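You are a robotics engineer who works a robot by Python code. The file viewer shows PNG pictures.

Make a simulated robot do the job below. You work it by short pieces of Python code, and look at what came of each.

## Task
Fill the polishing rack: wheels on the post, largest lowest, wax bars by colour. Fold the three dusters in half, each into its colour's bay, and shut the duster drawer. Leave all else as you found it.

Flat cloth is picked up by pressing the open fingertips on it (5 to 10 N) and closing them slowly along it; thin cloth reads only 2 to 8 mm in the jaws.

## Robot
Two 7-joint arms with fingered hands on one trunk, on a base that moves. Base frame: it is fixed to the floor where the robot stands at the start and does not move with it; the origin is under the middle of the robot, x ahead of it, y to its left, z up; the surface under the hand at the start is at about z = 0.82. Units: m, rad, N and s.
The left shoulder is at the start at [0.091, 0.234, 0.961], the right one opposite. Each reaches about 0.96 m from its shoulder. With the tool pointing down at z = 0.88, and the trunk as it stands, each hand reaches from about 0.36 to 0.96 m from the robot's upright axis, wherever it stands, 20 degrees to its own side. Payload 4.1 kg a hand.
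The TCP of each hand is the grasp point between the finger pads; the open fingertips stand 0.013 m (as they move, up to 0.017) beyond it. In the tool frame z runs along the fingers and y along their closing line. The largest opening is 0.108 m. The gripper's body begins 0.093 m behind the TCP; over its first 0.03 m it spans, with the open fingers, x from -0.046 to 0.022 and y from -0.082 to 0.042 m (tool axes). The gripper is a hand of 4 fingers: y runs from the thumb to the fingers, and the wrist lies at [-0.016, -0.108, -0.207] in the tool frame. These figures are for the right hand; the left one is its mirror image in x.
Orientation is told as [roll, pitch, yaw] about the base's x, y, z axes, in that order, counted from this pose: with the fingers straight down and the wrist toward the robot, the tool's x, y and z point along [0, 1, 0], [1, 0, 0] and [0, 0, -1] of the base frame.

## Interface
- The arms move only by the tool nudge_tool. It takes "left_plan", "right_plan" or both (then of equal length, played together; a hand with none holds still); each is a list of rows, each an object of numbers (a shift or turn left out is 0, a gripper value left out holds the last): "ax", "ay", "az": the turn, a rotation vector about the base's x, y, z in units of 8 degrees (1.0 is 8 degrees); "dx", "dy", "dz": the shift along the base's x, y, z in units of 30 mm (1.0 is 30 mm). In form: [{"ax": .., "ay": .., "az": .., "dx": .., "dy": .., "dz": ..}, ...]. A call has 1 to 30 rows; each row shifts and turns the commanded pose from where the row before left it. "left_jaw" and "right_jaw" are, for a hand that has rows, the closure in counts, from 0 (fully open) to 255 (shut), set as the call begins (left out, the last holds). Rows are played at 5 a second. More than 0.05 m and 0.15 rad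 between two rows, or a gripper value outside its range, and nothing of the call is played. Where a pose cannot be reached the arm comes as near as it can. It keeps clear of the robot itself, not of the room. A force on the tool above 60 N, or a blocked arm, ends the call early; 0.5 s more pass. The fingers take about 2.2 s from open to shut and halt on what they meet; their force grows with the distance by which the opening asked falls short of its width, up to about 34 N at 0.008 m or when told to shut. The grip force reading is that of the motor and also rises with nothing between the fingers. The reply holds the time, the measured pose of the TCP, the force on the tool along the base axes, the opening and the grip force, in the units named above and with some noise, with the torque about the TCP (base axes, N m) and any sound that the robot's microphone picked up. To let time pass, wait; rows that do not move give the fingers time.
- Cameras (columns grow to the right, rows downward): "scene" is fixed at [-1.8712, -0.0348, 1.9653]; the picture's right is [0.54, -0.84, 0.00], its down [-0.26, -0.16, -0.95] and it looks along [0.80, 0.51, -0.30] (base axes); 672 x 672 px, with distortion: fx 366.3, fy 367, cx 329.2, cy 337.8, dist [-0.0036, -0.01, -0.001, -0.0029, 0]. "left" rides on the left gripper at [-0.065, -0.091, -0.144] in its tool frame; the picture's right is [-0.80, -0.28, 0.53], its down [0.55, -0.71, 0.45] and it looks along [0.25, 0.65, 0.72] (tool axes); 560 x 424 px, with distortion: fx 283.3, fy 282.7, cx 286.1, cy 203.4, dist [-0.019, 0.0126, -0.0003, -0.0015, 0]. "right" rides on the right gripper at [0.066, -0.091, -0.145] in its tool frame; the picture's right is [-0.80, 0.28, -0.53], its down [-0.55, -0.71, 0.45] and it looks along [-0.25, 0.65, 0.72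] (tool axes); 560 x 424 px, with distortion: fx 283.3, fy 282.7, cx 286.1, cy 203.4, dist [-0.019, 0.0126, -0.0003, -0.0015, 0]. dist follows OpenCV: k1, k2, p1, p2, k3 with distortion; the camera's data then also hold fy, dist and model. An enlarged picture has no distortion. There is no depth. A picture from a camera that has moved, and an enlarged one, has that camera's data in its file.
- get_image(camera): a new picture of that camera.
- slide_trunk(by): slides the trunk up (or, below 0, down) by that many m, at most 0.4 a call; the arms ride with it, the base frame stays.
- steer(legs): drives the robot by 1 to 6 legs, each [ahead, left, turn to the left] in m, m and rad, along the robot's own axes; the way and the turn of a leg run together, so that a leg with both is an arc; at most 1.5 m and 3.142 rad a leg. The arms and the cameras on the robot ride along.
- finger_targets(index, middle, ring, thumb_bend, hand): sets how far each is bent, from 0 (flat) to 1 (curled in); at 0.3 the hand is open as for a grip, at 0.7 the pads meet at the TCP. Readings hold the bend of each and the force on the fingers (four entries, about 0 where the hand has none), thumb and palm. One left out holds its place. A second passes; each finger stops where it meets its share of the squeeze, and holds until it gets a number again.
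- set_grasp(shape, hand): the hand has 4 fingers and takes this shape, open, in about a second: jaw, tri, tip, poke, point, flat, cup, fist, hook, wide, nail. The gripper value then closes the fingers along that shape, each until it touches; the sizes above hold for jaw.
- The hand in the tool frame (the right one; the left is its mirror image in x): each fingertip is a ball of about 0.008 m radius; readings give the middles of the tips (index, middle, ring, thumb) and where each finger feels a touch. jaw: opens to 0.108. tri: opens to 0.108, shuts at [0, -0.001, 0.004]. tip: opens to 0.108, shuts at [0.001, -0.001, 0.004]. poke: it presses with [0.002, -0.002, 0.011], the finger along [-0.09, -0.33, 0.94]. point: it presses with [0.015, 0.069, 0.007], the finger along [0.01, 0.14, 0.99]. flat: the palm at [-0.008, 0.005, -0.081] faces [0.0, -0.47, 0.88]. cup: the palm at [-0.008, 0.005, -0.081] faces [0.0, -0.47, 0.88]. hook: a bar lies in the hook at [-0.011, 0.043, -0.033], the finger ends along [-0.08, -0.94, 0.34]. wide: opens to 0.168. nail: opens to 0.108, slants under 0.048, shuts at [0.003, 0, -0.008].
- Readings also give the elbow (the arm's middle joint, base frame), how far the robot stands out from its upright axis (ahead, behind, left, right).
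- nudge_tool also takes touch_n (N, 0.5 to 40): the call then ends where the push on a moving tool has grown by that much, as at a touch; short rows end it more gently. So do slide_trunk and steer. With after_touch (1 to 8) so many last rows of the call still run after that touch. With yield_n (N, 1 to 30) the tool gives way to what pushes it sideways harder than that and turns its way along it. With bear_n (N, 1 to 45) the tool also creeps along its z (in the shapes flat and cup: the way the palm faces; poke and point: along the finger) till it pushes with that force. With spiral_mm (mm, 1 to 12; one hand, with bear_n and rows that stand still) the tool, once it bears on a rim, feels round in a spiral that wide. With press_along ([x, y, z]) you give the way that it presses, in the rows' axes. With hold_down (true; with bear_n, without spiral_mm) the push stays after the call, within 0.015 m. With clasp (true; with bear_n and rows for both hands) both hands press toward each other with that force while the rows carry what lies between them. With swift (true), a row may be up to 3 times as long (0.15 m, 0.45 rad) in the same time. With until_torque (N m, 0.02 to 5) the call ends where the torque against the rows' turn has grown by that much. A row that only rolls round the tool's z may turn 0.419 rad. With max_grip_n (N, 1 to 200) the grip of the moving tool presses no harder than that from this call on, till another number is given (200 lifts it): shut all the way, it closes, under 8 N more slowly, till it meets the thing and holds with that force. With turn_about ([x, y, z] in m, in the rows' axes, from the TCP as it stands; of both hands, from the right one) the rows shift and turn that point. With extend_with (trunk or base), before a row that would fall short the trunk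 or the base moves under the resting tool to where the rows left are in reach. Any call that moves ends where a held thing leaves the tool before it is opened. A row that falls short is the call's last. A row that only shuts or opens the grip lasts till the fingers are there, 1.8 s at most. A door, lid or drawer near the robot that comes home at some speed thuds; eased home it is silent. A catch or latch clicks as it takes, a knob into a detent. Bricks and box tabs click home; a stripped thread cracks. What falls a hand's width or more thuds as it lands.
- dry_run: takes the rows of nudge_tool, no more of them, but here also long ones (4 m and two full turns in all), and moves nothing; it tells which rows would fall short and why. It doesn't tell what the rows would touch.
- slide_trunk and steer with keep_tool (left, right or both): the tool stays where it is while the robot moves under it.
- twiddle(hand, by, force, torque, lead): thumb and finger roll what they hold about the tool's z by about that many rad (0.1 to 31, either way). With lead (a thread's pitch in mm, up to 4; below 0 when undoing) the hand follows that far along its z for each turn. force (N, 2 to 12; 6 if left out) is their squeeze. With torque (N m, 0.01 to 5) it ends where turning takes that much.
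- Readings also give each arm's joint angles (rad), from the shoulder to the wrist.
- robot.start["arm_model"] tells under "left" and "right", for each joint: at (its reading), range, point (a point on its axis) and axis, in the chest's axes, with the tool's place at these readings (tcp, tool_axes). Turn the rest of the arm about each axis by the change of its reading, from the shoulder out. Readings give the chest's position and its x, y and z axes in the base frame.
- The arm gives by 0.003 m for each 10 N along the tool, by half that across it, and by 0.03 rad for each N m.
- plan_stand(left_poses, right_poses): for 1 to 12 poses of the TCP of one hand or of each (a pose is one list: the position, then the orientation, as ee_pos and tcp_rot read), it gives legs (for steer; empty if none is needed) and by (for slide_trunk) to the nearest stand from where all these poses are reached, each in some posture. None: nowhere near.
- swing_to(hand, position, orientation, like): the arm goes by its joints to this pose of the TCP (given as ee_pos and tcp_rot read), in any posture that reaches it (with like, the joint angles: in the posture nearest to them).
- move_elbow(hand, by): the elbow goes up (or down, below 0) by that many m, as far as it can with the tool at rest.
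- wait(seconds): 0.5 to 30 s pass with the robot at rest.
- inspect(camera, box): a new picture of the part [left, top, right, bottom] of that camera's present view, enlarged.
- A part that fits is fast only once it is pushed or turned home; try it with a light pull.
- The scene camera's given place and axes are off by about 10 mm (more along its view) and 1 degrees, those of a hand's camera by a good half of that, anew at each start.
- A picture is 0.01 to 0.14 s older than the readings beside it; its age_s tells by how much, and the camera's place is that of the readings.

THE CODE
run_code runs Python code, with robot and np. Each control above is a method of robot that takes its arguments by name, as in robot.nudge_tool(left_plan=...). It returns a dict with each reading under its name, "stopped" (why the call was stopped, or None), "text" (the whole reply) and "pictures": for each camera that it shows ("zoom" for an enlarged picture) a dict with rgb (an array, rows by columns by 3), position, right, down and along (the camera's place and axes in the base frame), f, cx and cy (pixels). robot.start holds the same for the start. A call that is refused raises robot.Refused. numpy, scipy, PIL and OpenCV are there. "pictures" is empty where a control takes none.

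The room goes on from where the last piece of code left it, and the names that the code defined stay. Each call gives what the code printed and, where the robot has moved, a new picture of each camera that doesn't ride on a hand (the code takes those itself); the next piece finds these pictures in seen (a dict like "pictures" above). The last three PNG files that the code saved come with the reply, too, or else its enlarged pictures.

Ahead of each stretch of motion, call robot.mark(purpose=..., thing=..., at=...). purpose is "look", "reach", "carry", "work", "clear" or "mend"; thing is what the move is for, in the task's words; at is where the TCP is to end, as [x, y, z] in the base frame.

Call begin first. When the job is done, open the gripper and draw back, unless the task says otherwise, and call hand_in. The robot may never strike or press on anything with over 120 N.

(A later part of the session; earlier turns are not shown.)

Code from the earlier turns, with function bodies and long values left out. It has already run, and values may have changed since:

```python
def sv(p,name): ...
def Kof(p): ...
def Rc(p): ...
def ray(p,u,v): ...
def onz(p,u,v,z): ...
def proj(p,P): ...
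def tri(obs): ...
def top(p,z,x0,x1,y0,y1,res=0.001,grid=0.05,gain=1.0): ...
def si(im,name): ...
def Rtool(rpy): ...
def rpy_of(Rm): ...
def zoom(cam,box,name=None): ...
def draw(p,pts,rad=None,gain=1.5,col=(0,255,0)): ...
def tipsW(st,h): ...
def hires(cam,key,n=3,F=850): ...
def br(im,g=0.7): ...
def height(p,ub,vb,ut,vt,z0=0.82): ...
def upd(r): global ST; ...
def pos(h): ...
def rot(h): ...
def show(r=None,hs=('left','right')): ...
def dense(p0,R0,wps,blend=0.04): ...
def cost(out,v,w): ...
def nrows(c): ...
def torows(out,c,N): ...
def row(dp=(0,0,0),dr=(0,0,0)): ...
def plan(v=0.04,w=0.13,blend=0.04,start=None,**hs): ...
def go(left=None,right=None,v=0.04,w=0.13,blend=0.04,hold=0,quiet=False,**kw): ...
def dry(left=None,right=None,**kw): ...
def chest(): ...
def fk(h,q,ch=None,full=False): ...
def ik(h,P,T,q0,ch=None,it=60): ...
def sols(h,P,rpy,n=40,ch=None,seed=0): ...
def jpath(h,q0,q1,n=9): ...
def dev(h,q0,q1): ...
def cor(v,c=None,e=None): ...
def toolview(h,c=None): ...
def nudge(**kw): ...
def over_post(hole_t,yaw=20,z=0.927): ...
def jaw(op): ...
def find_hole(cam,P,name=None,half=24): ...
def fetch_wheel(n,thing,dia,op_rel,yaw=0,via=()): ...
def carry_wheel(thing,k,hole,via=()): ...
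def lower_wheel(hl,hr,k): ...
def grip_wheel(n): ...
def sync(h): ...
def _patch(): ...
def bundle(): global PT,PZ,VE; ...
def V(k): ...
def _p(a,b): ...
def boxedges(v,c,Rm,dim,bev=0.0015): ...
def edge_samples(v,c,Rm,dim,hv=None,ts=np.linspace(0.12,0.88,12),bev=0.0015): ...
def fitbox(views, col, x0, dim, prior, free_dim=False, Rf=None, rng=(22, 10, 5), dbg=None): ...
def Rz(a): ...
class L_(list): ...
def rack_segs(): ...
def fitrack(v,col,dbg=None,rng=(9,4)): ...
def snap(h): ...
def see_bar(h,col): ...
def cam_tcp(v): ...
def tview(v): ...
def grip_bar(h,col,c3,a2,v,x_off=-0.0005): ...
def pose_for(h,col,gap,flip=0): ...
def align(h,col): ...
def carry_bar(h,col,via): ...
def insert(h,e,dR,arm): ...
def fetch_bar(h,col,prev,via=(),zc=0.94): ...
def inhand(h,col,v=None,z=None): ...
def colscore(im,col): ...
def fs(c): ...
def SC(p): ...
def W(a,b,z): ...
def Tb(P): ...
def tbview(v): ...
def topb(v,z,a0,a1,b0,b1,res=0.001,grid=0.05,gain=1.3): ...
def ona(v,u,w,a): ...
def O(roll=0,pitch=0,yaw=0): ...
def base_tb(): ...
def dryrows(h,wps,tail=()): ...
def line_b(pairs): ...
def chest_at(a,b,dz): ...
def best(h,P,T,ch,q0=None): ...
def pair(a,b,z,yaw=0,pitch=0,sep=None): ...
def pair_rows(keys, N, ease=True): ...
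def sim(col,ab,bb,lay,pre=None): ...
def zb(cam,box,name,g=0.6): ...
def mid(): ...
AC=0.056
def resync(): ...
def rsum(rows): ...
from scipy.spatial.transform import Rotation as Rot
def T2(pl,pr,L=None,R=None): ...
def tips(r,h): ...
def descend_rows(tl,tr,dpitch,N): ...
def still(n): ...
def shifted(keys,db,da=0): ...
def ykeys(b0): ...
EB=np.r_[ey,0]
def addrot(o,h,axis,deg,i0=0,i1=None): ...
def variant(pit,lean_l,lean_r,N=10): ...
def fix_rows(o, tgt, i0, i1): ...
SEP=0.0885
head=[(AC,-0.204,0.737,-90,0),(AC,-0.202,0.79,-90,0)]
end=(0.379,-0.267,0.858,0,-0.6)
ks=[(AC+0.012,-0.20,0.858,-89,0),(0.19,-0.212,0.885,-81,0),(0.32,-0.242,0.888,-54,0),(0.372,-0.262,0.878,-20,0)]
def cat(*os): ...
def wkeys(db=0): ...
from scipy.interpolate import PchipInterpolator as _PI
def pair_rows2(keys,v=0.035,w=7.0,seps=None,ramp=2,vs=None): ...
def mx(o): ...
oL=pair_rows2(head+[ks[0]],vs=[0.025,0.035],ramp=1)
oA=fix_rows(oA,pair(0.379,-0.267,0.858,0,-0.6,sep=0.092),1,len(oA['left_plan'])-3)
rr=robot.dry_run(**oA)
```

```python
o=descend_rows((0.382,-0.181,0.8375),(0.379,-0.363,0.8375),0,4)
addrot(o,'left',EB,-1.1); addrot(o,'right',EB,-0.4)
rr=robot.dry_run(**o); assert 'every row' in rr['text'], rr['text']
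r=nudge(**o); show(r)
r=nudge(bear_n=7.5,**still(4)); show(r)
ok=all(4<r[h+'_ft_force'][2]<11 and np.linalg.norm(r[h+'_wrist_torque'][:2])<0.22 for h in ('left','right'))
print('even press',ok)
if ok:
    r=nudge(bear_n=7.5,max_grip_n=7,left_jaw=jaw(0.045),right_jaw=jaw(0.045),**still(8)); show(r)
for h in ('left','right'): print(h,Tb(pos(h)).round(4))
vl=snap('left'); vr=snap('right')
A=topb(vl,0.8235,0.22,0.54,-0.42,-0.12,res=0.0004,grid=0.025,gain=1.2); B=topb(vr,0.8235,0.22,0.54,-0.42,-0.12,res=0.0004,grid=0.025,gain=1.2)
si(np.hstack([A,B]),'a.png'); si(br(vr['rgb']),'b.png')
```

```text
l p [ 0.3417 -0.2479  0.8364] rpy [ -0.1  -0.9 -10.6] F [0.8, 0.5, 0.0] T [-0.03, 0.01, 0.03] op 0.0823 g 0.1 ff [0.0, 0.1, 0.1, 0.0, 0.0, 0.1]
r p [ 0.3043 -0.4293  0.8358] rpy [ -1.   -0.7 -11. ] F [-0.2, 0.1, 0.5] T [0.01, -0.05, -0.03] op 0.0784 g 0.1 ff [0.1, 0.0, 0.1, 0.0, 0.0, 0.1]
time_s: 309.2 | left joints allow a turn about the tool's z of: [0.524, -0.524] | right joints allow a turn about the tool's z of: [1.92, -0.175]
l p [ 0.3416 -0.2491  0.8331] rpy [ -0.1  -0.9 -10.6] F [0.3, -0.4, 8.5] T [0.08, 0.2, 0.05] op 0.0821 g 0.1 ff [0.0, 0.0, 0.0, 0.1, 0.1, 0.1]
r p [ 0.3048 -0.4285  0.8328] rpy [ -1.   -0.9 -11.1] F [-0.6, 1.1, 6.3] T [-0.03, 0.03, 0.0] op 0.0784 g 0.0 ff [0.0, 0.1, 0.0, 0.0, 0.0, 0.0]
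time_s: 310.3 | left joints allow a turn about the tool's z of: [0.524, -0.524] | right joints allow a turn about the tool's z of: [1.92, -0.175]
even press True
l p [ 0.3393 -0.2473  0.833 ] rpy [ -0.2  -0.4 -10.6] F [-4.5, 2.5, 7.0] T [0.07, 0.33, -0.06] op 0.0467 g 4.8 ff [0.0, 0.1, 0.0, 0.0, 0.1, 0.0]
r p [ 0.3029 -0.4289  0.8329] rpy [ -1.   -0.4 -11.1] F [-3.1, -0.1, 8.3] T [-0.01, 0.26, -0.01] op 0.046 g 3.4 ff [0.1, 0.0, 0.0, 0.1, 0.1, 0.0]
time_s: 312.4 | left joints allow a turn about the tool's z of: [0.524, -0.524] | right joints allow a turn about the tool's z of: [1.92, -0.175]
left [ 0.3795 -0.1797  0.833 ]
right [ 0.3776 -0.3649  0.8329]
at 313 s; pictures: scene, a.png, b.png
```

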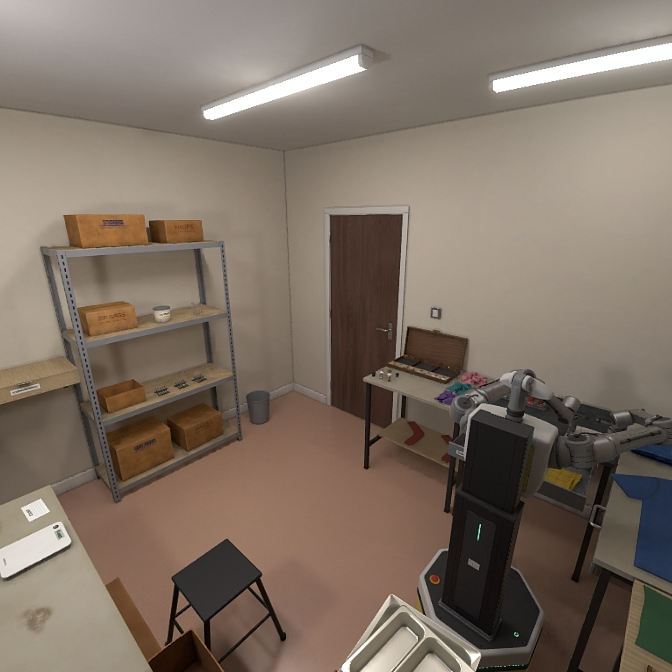

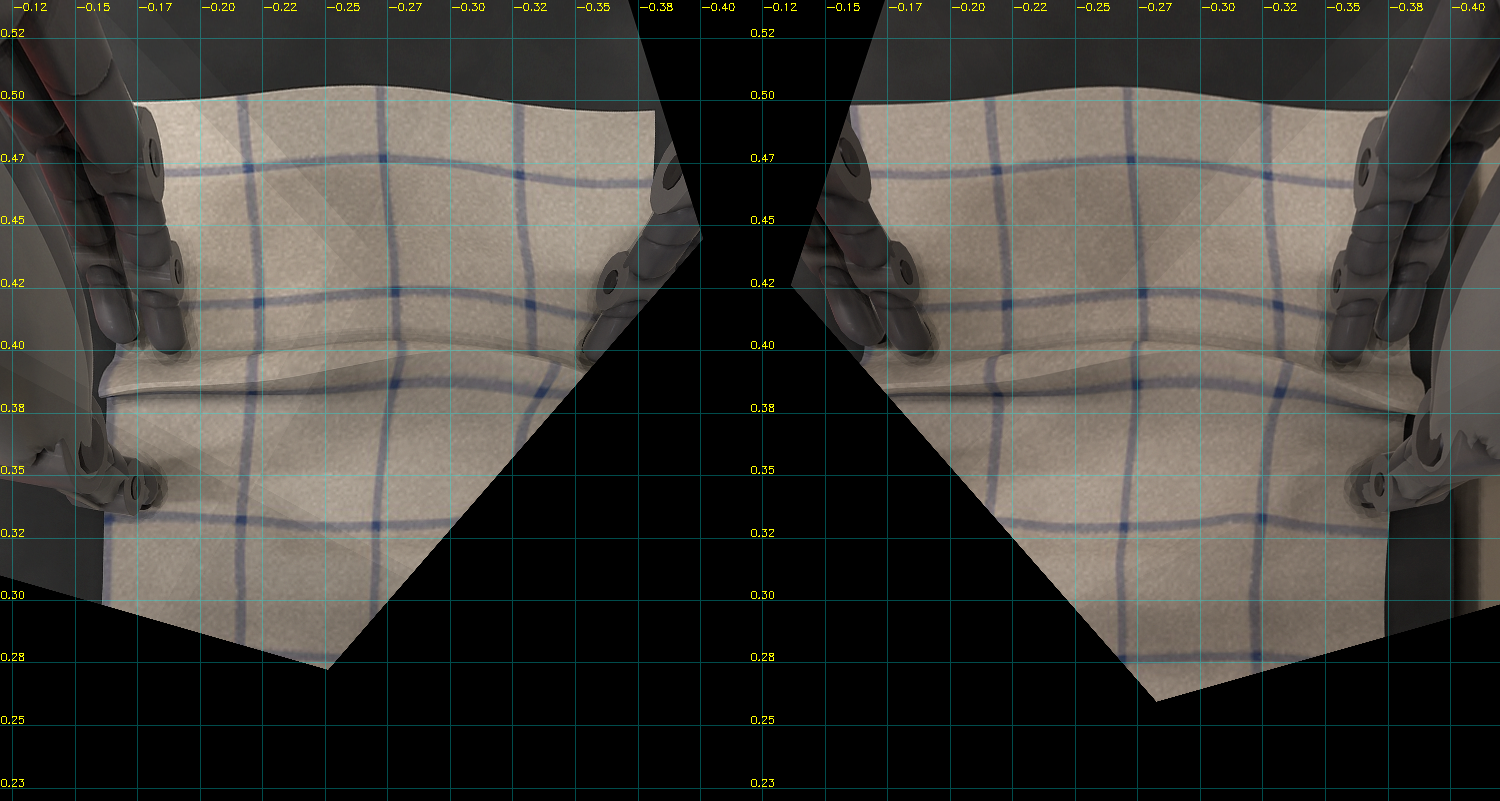

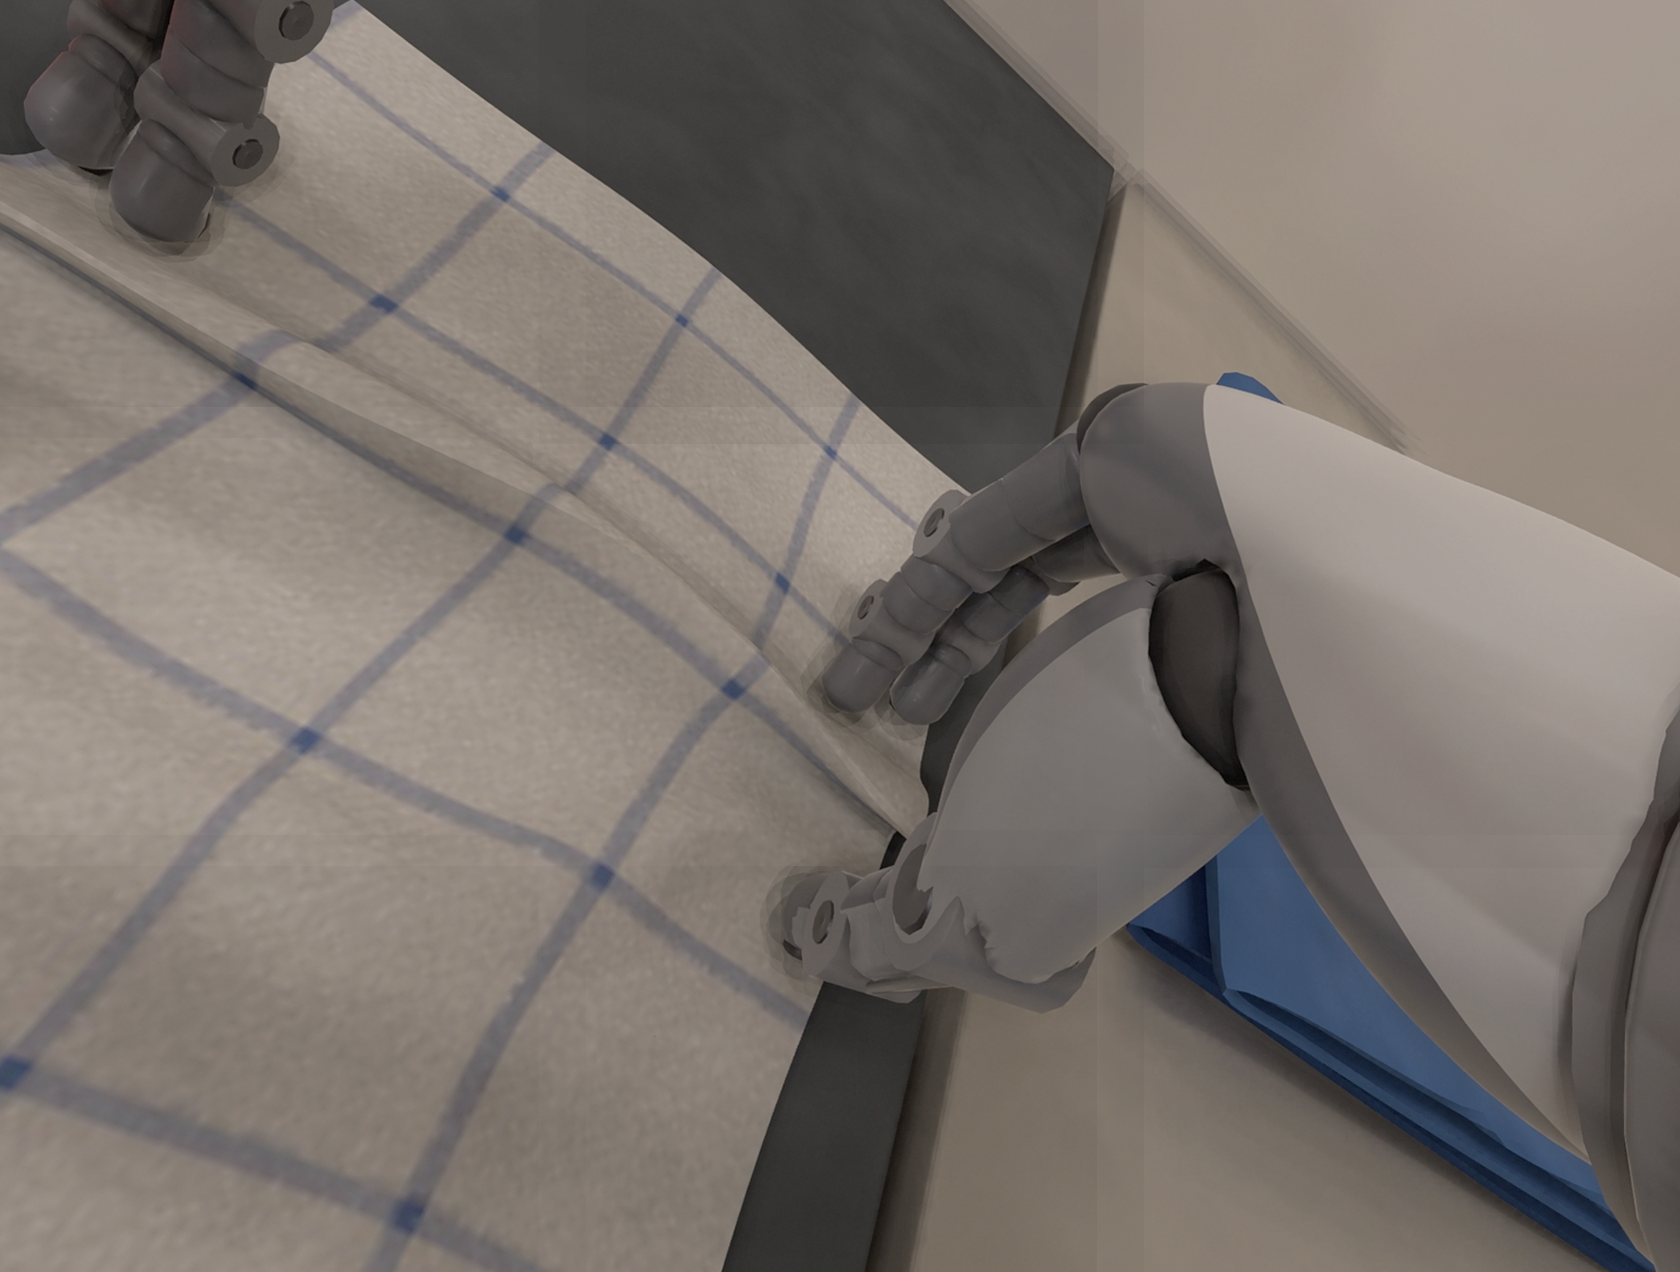

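```python
for h in ('left','right'): print(tips(r,h))
o=still(3); addrot(o,'left',EB,0.8,0,2); addrot(o,'right',EB,0.7,0,2)
r=nudge(bear_n=6,**o); show(r)
r=nudge(bear_n=5.5,max_grip_n=7,left_jaw=255,right_jaw=255,**still(14)); show(r)
for h in ('left','right'): print(h,Tb(pos(h)).round(4)); print(tips(r,h))
vl=snap('left'); vr=snap('right')
A=topb(vl,0.8235,0.22,0.54,-0.42,-0.12,res=0.0004,grid=0.025,gain=1.2); B=topb(vr,0.8235,0.22,0.54,-0.42,-0.12,res=0.0004,grid=0.025,gain=1.2)
si(np.hstack([A,B]),'a.png'); si(br(vr['rgb']),'b.png'); si(br(vl['rgb']),'c.png')
```

```text
[[-0.0088  0.0228  0.0032]
 [ 0.009   0.0271  0.0035]
 [ 0.0271 -0.0057 -0.0696]
 [ 0.004  -0.0364  0.0031]]
[[ 0.0093  0.0218  0.0032]
 [-0.0088  0.0297  0.003 ]
 [-0.0272 -0.0062 -0.0695]
 [-0.0033 -0.0337  0.0019]]
l p [ 0.3401 -0.2481  0.8328] rpy [ -0.2  -0.4 -10.7] F [-3.7, -0.3, 5.2] T [0.05, 0.14, 0.0] op 0.0423 g 0.7 ff [0.1, 0.0, 0.1, 0.0, 0.1, 0.0]
r p [ 0.304  -0.4292  0.8331] rpy [ -1.   -0.2 -11.1] F [-2.6, -0.1, 6.7] T [-0.02, 0.07, 0.03] op 0.0417 g 0.6 ff [0.1, 0.0, 0.0, 0.0, 0.0, 0.1]
time_s: 313.6 | left joints allow a turn about the tool's z of: [0.698, -0.524] | right joints allow a turn about the tool's z of: [1.92, -0.175]
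l p [ 0.3413 -0.2471  0.8325] rpy [ -0.2  -0.8 -10.7] F [3.0, -1.2, 4.2] T [-0.05, -0.02, 0.02] op 0.007 g 7.2 ff [0.0, 0.0, 0.0, 0.0, 0.0, 0.1]
r p [ 0.3056 -0.4301  0.8335] rpy [ -0.9  -0.5 -11.3] F [3.8, -1.9, 6.0] T [0.04, -0.08, -0.07] op 0.0089 g 7.4 ff [0.0, 0.1, 0.1, 0.1, 0.1, 0.0]
time_s: 316.9 | left joints allow a turn about the tool's z of: [0.698, -0.524] | right joints allow a turn about the tool's z of: [1.92, -0.175]
left [ 0.3814 -0.1791  0.8325]
[[-0.0077  0.0048  0.003 ]
 [ 0.01    0.006   0.0021]
 [ 0.027  -0.0055 -0.0703]
 [-0.0015 -0.0063  0.0015]]
right [ 0.3805 -0.3656  0.8335]
[[ 0.0101  0.0072  0.0037]
 [-0.0096  0.0098  0.0021]
 [-0.027  -0.0047 -0.0706]
 [ 0.0007 -0.0102  0.0026]]
at 317 s; pictures: scene, a.png, b.png, c.png
```

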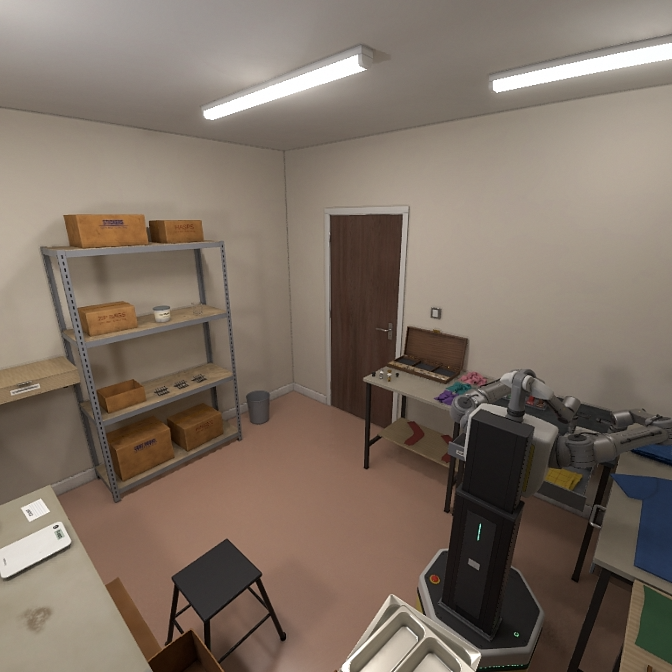

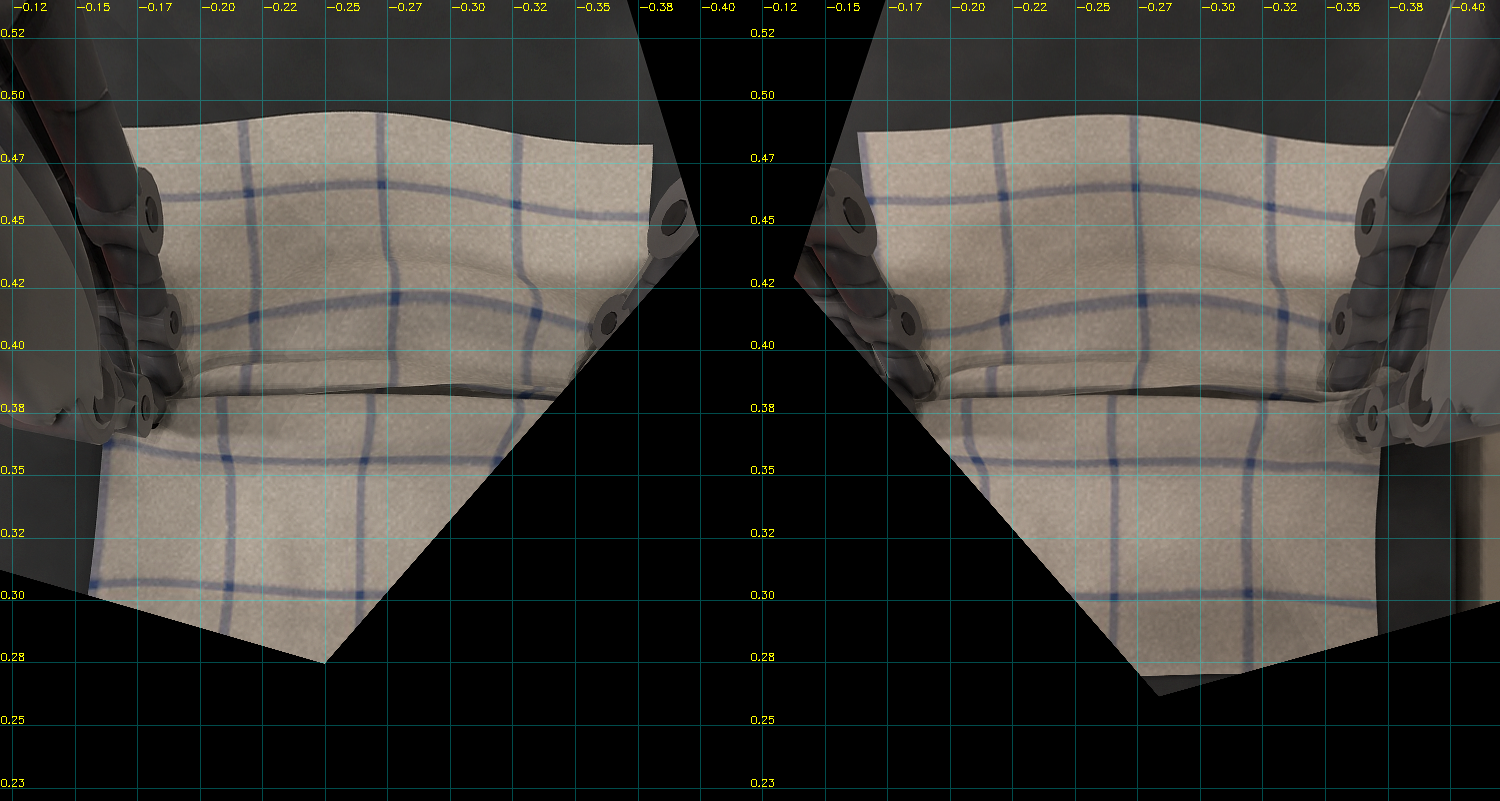

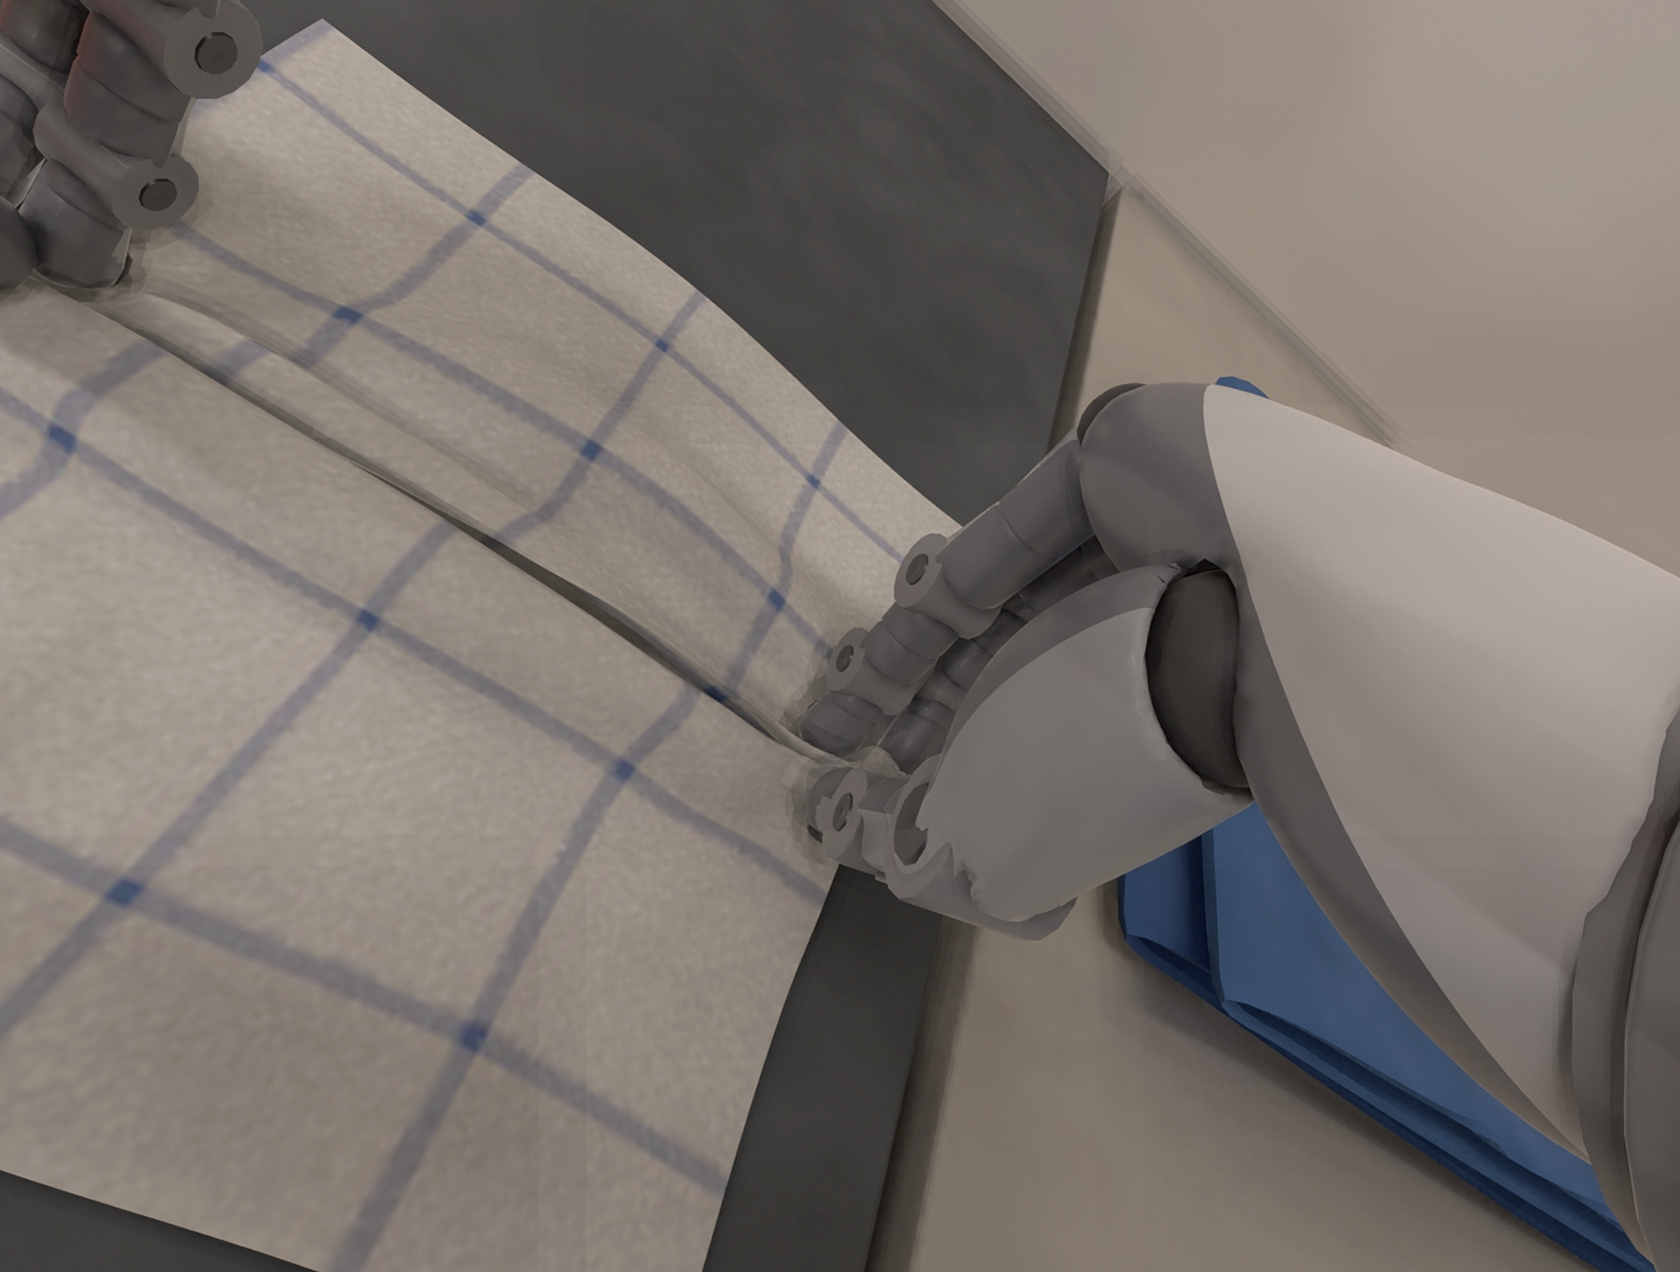

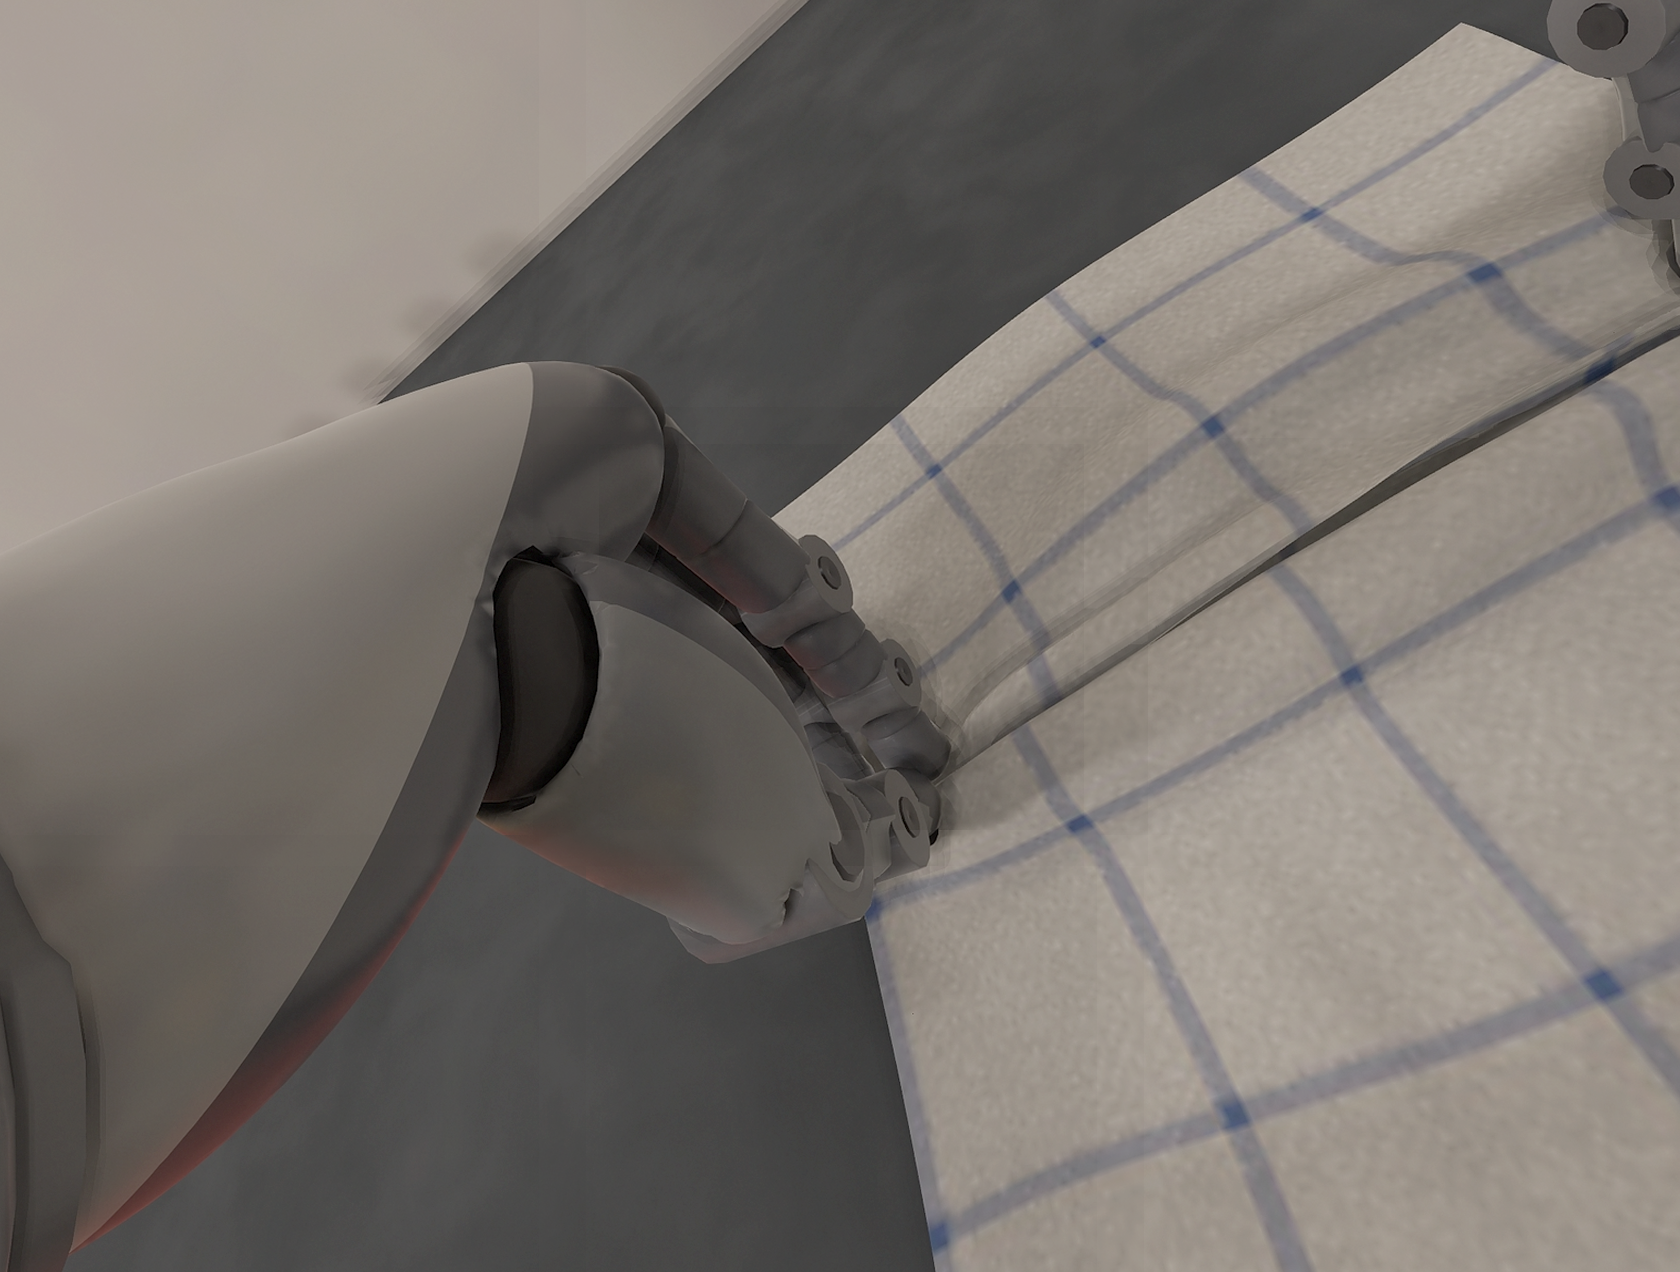

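```python
resync()
robot.mark(purpose="carry",thing="white duster",at=[float(x) for x in W(0.381,-0.179,0.962)])
o={h+'_plan':[row((0,0,d)) for d in (0.003,0.005,0.006,0.006)] for h in ('left','right')}
r=nudge(**o); show(r)
for h in ('left','right'): print(h,Tb(pos(h)).round(4)); print(tips(r,h))
vl=snap('left'); vr=snap('right')
si(br(vr['rgb']),'b.png'); si(br(vl['rgb']),'c.png'); zb('scene',[560,400,630,470],'a.png')
```

```text
STOPPED stopped in row 4 (left hand): the held thing left the tool; the commanded pose is now the measured one
l p [ 0.3416 -0.2475  0.8448] rpy [ -0.2  -0.6 -10.7] F [0.3, -0.4, 0.6] T [0.02, 0.0, 0.05] op 0.0001 g 0.2 ff [0.0, 0.0, 0.0, 0.0, 0.0, 0.1]
r p [ 0.3031 -0.4293  0.8453] rpy [ -0.9  -0.2 -11.1] F [0.3, -0.5, 0.2] T [0.02, 0.0, 0.03] op 0.0047 g 7.2 ff [0.1, 0.1, 0.1, 0.0, 0.0, 0.0]
time_s: 318.4 | left joints allow a turn about the tool's z of: [0.698, -0.524] | right joints allow a turn about the tool's z of: [1.92, -0.175] | stopped in row 4 (left hand): the held thing left the tool; the commanded pose is now the measured one
left [ 0.3818 -0.1794  0.8448]
[[-0.0098  0.0016  0.0043]
 [ 0.0092  0.0027  0.0041]
 [ 0.0265 -0.0083 -0.0593]
 [-0.0007 -0.0093  0.0028]]
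right [ 0.3779 -0.3652  0.8453]
[[ 0.0094  0.0039  0.003 ]
 [-0.0098  0.0082  0.0015]
 [-0.027  -0.0047 -0.0706]
 [ 0.0007 -0.0102  0.0026]]
at 335 s; pictures: scene, b.png, c.png, a.png
```

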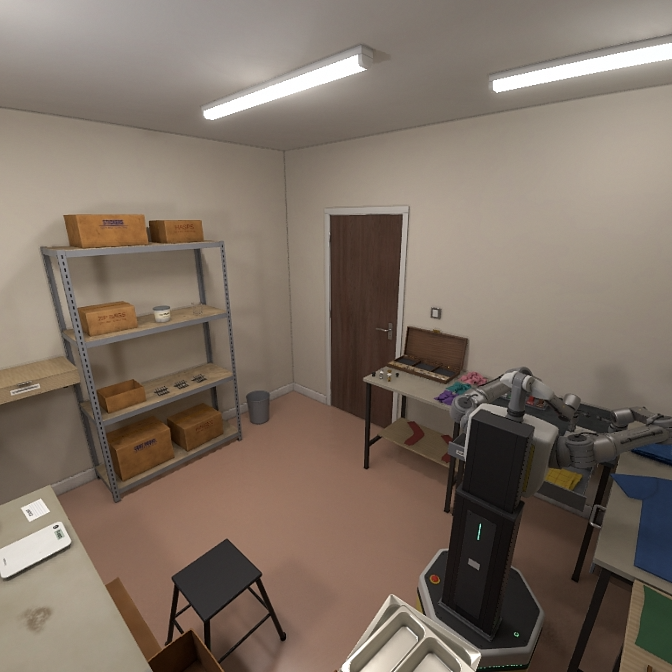

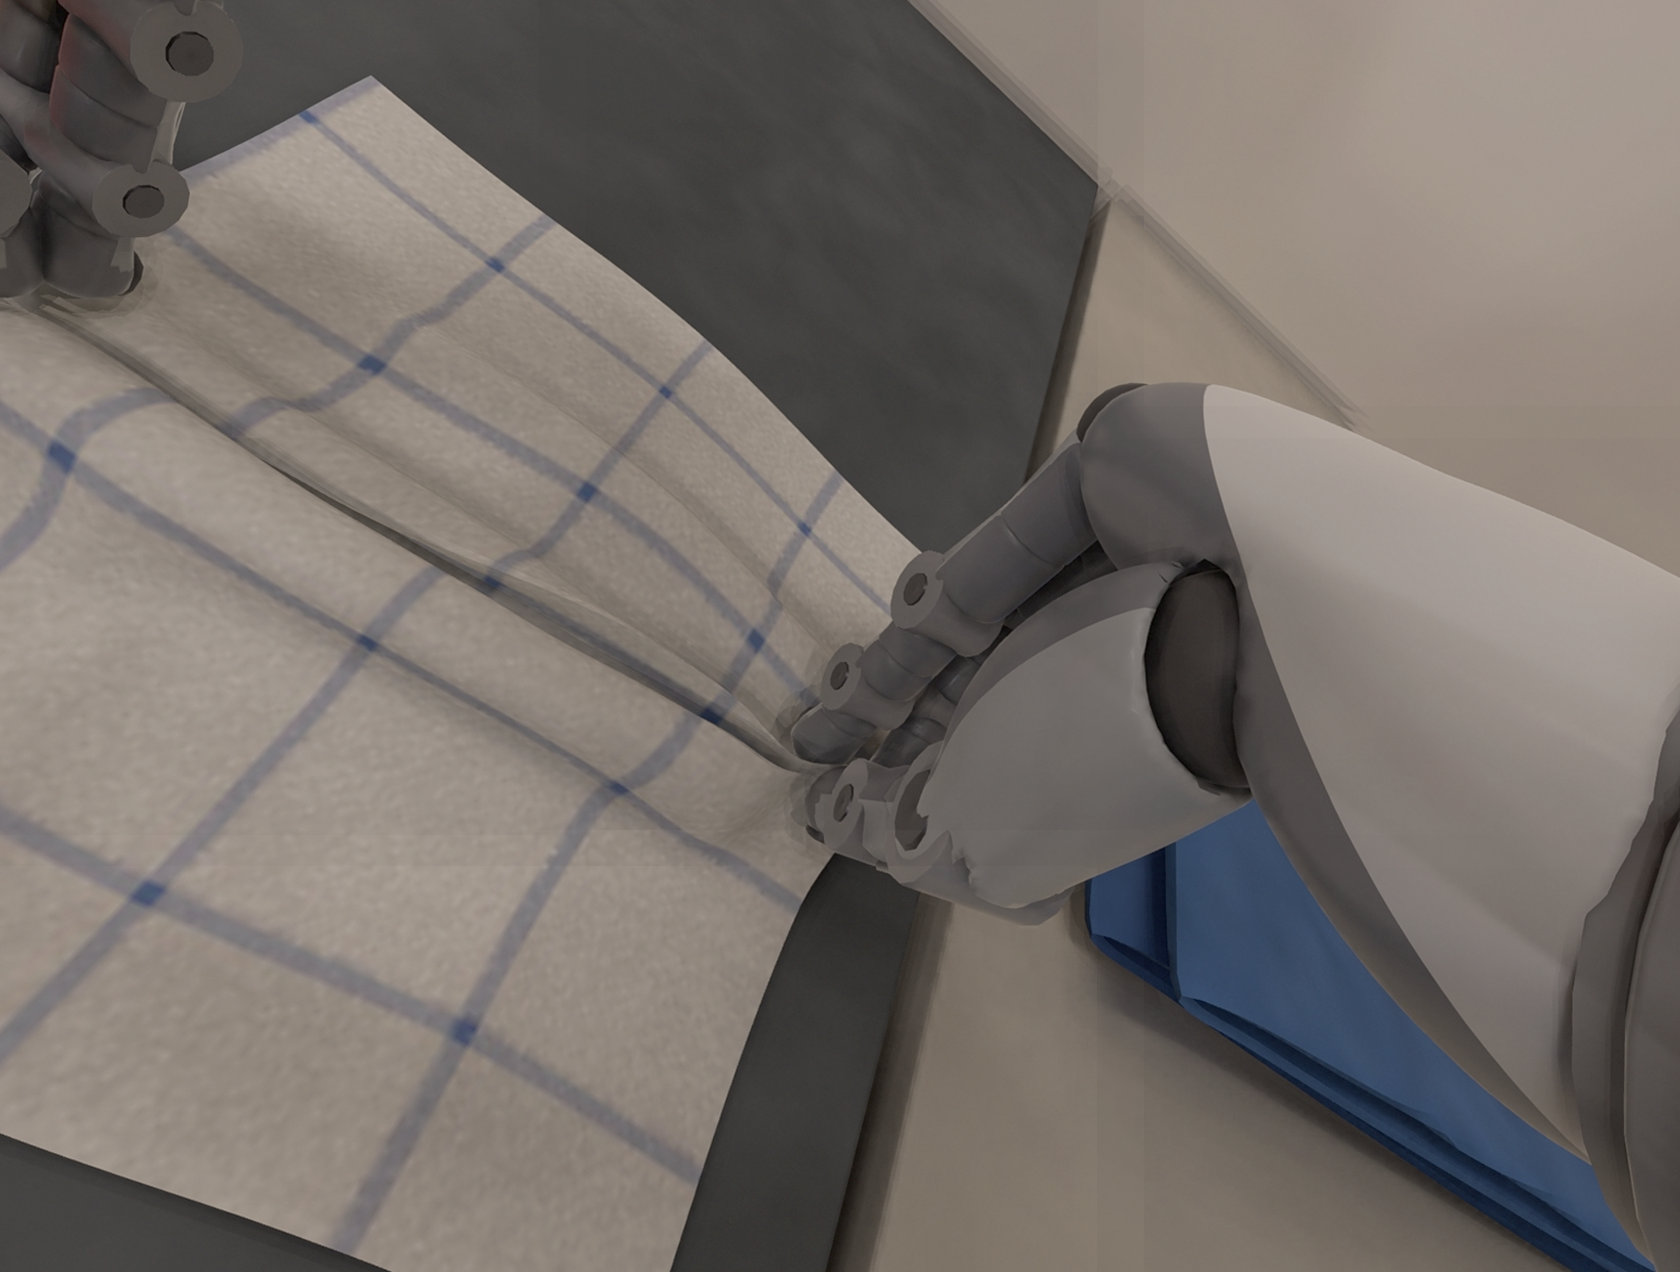

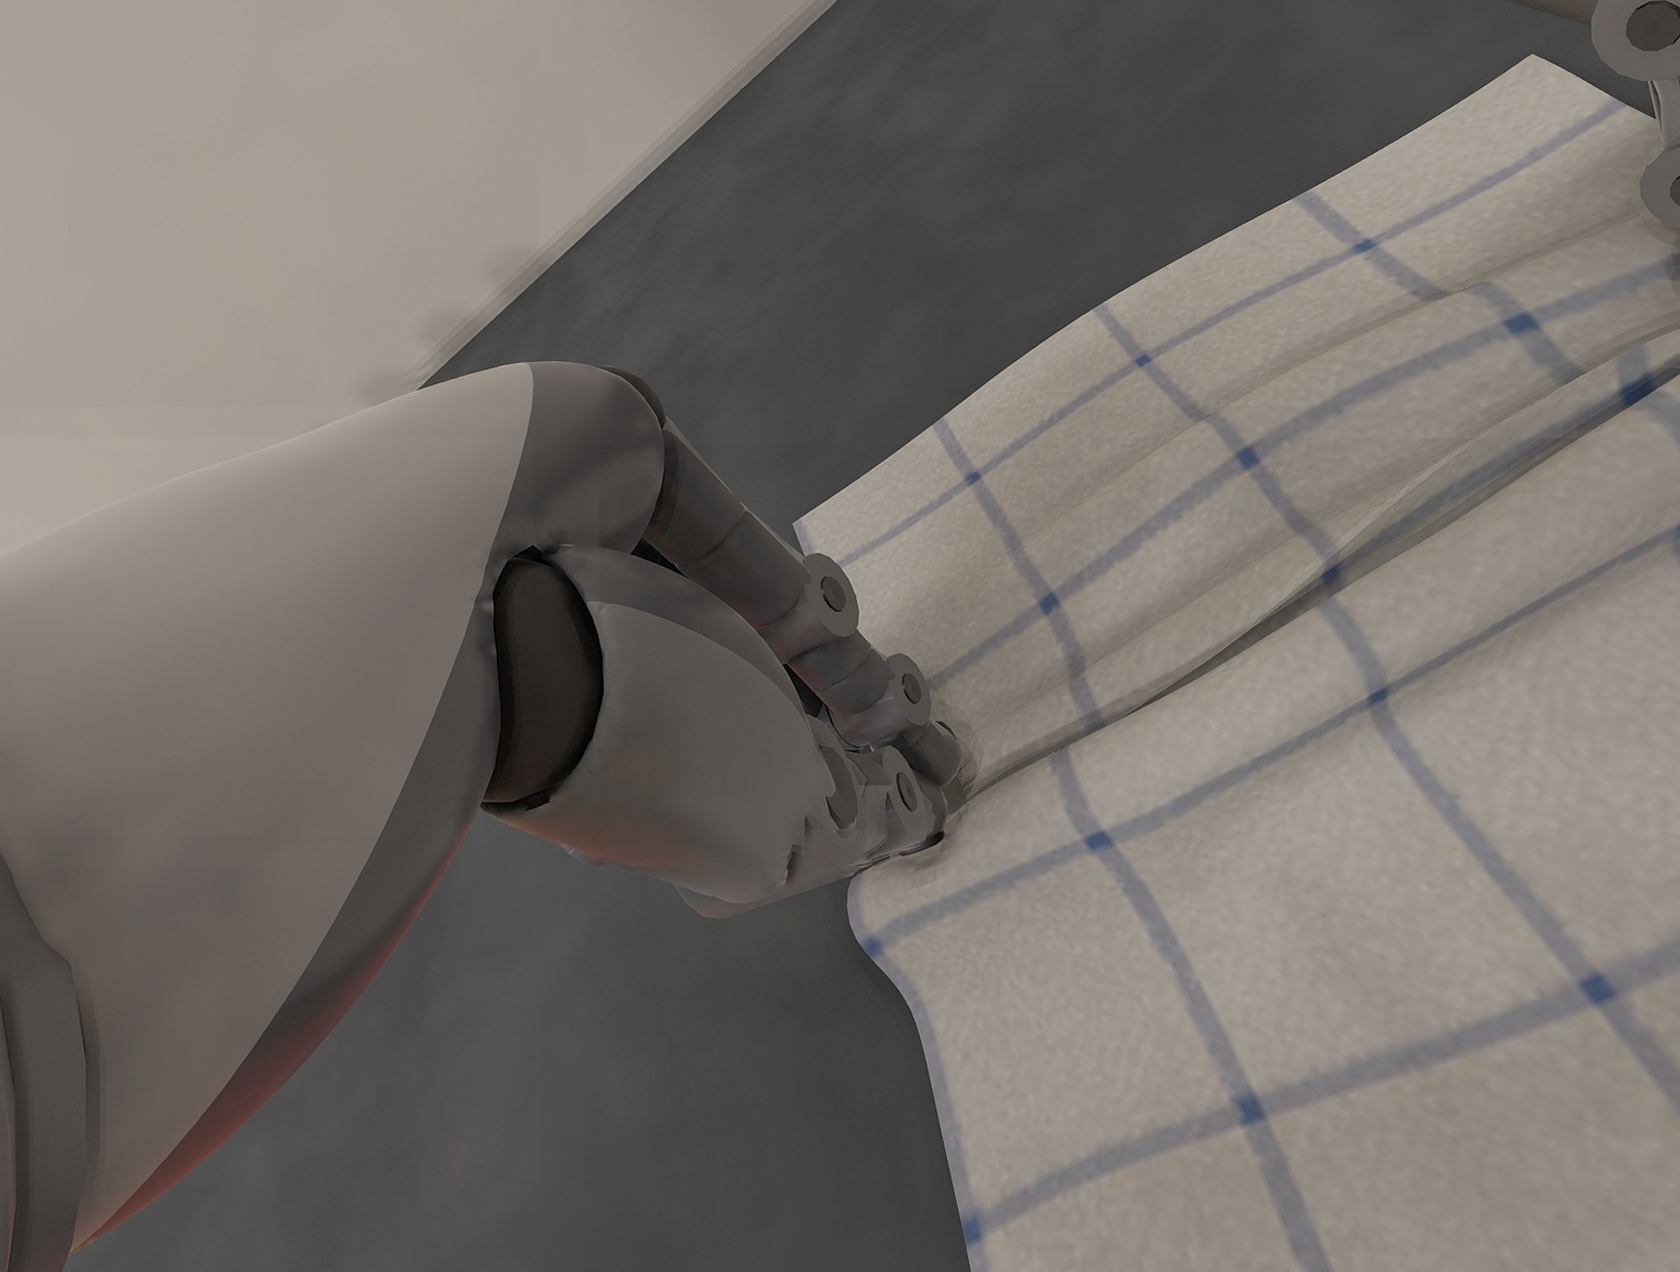

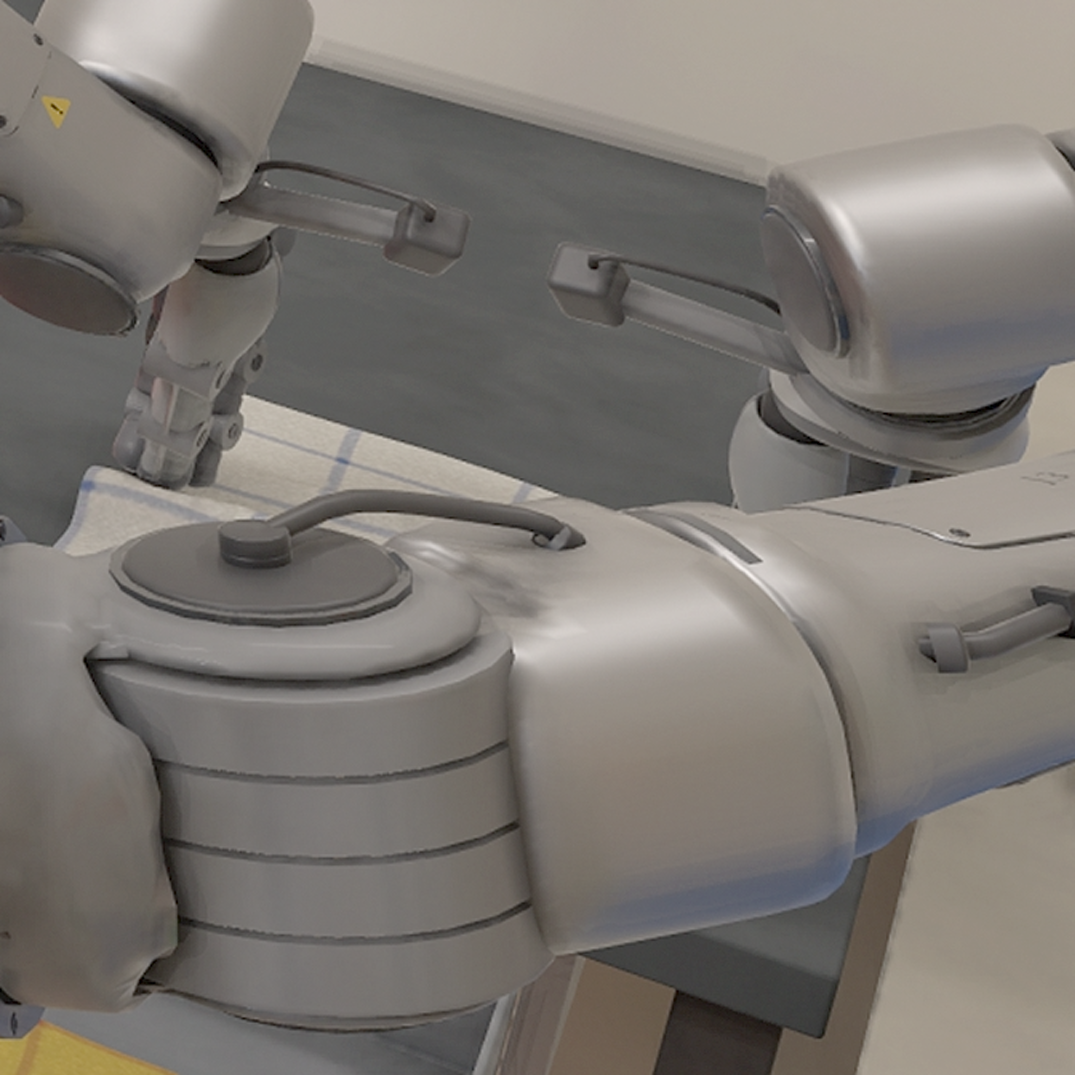

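```python
A=topb(vl,0.8235,0.22,0.54,-0.42,-0.12,res=0.0004,grid=0.025,gain=1.2); B=topb(vr,0.8235,0.22,0.54,-0.42,-0.12,res=0.0004,grid=0.025,gain=1.2)
si(np.hstack([A,B]),'a.png')
for nm,pl,pr in [('q1 s5',(972,478),(495,265)),('q1 s4',(1048,603),(374,364)),('q1 s2',(1099,839),(62,455)),('q1 farridge',(1072,685),(270,403)),('q1 nearridge',(1060,755),(160,395)),('m s5',(1143,360),(666,392)),('m s4',(1247,456),(587,491)),('m s3',(1330,573),(492,582)),('m s2',(1378,696),(369,643)),('m s1',(1597,990),(149,893)),('q3 s5',(1364,245),(805,528)),('q3 s4',(1520,323),(756,638)),('q3 s3',(1637,388),(711,715))]:
    o=T2(pl,pr); print(nm,Tb(o[0]).round(4),o[1])
r=robot.dry_run(**still(1))
print(robot.get_image(camera='scene').get('time_s'))
```

```text
q1 s5 [ 0.4643 -0.2266  0.823 ] [0.0006, 0.0006]
q1 s4 [ 0.4142 -0.2266  0.8227] [0.0004, 0.0004]
q1 s2 [ 0.3509 -0.2137  0.8392] [0.0006, 0.0006]
q1 farridge [ 0.3869 -0.2224  0.8294] [0.0009, 0.0009]
q1 nearridge [ 0.3693 -0.2147  0.8395] [0.0005, 0.0005]
m s5 [ 0.4632 -0.2805  0.8231] [0.0004, 0.0004]
m s4 [ 0.413  -0.2805  0.8295] [0.0005, 0.0005]
m s3 [ 0.3791 -0.2766  0.8283] [0.0004, 0.0004]
m s2 [ 0.3509 -0.2671  0.8348] [0.0004, 0.0004]
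m s1 [ 0.3031 -0.2651  0.8215] [0.0003, 0.0003]
q3 s5 [ 0.4517 -0.334   0.8229] [0.0003, 0.0003]
q3 s4 [ 0.4038 -0.3335  0.8297] [0.0002, 0.0002]
q3 s3 [ 0.3746 -0.3302  0.8368] [0.0003, 0.0003]
None
at 337 s; pictures: scene, a.png
```

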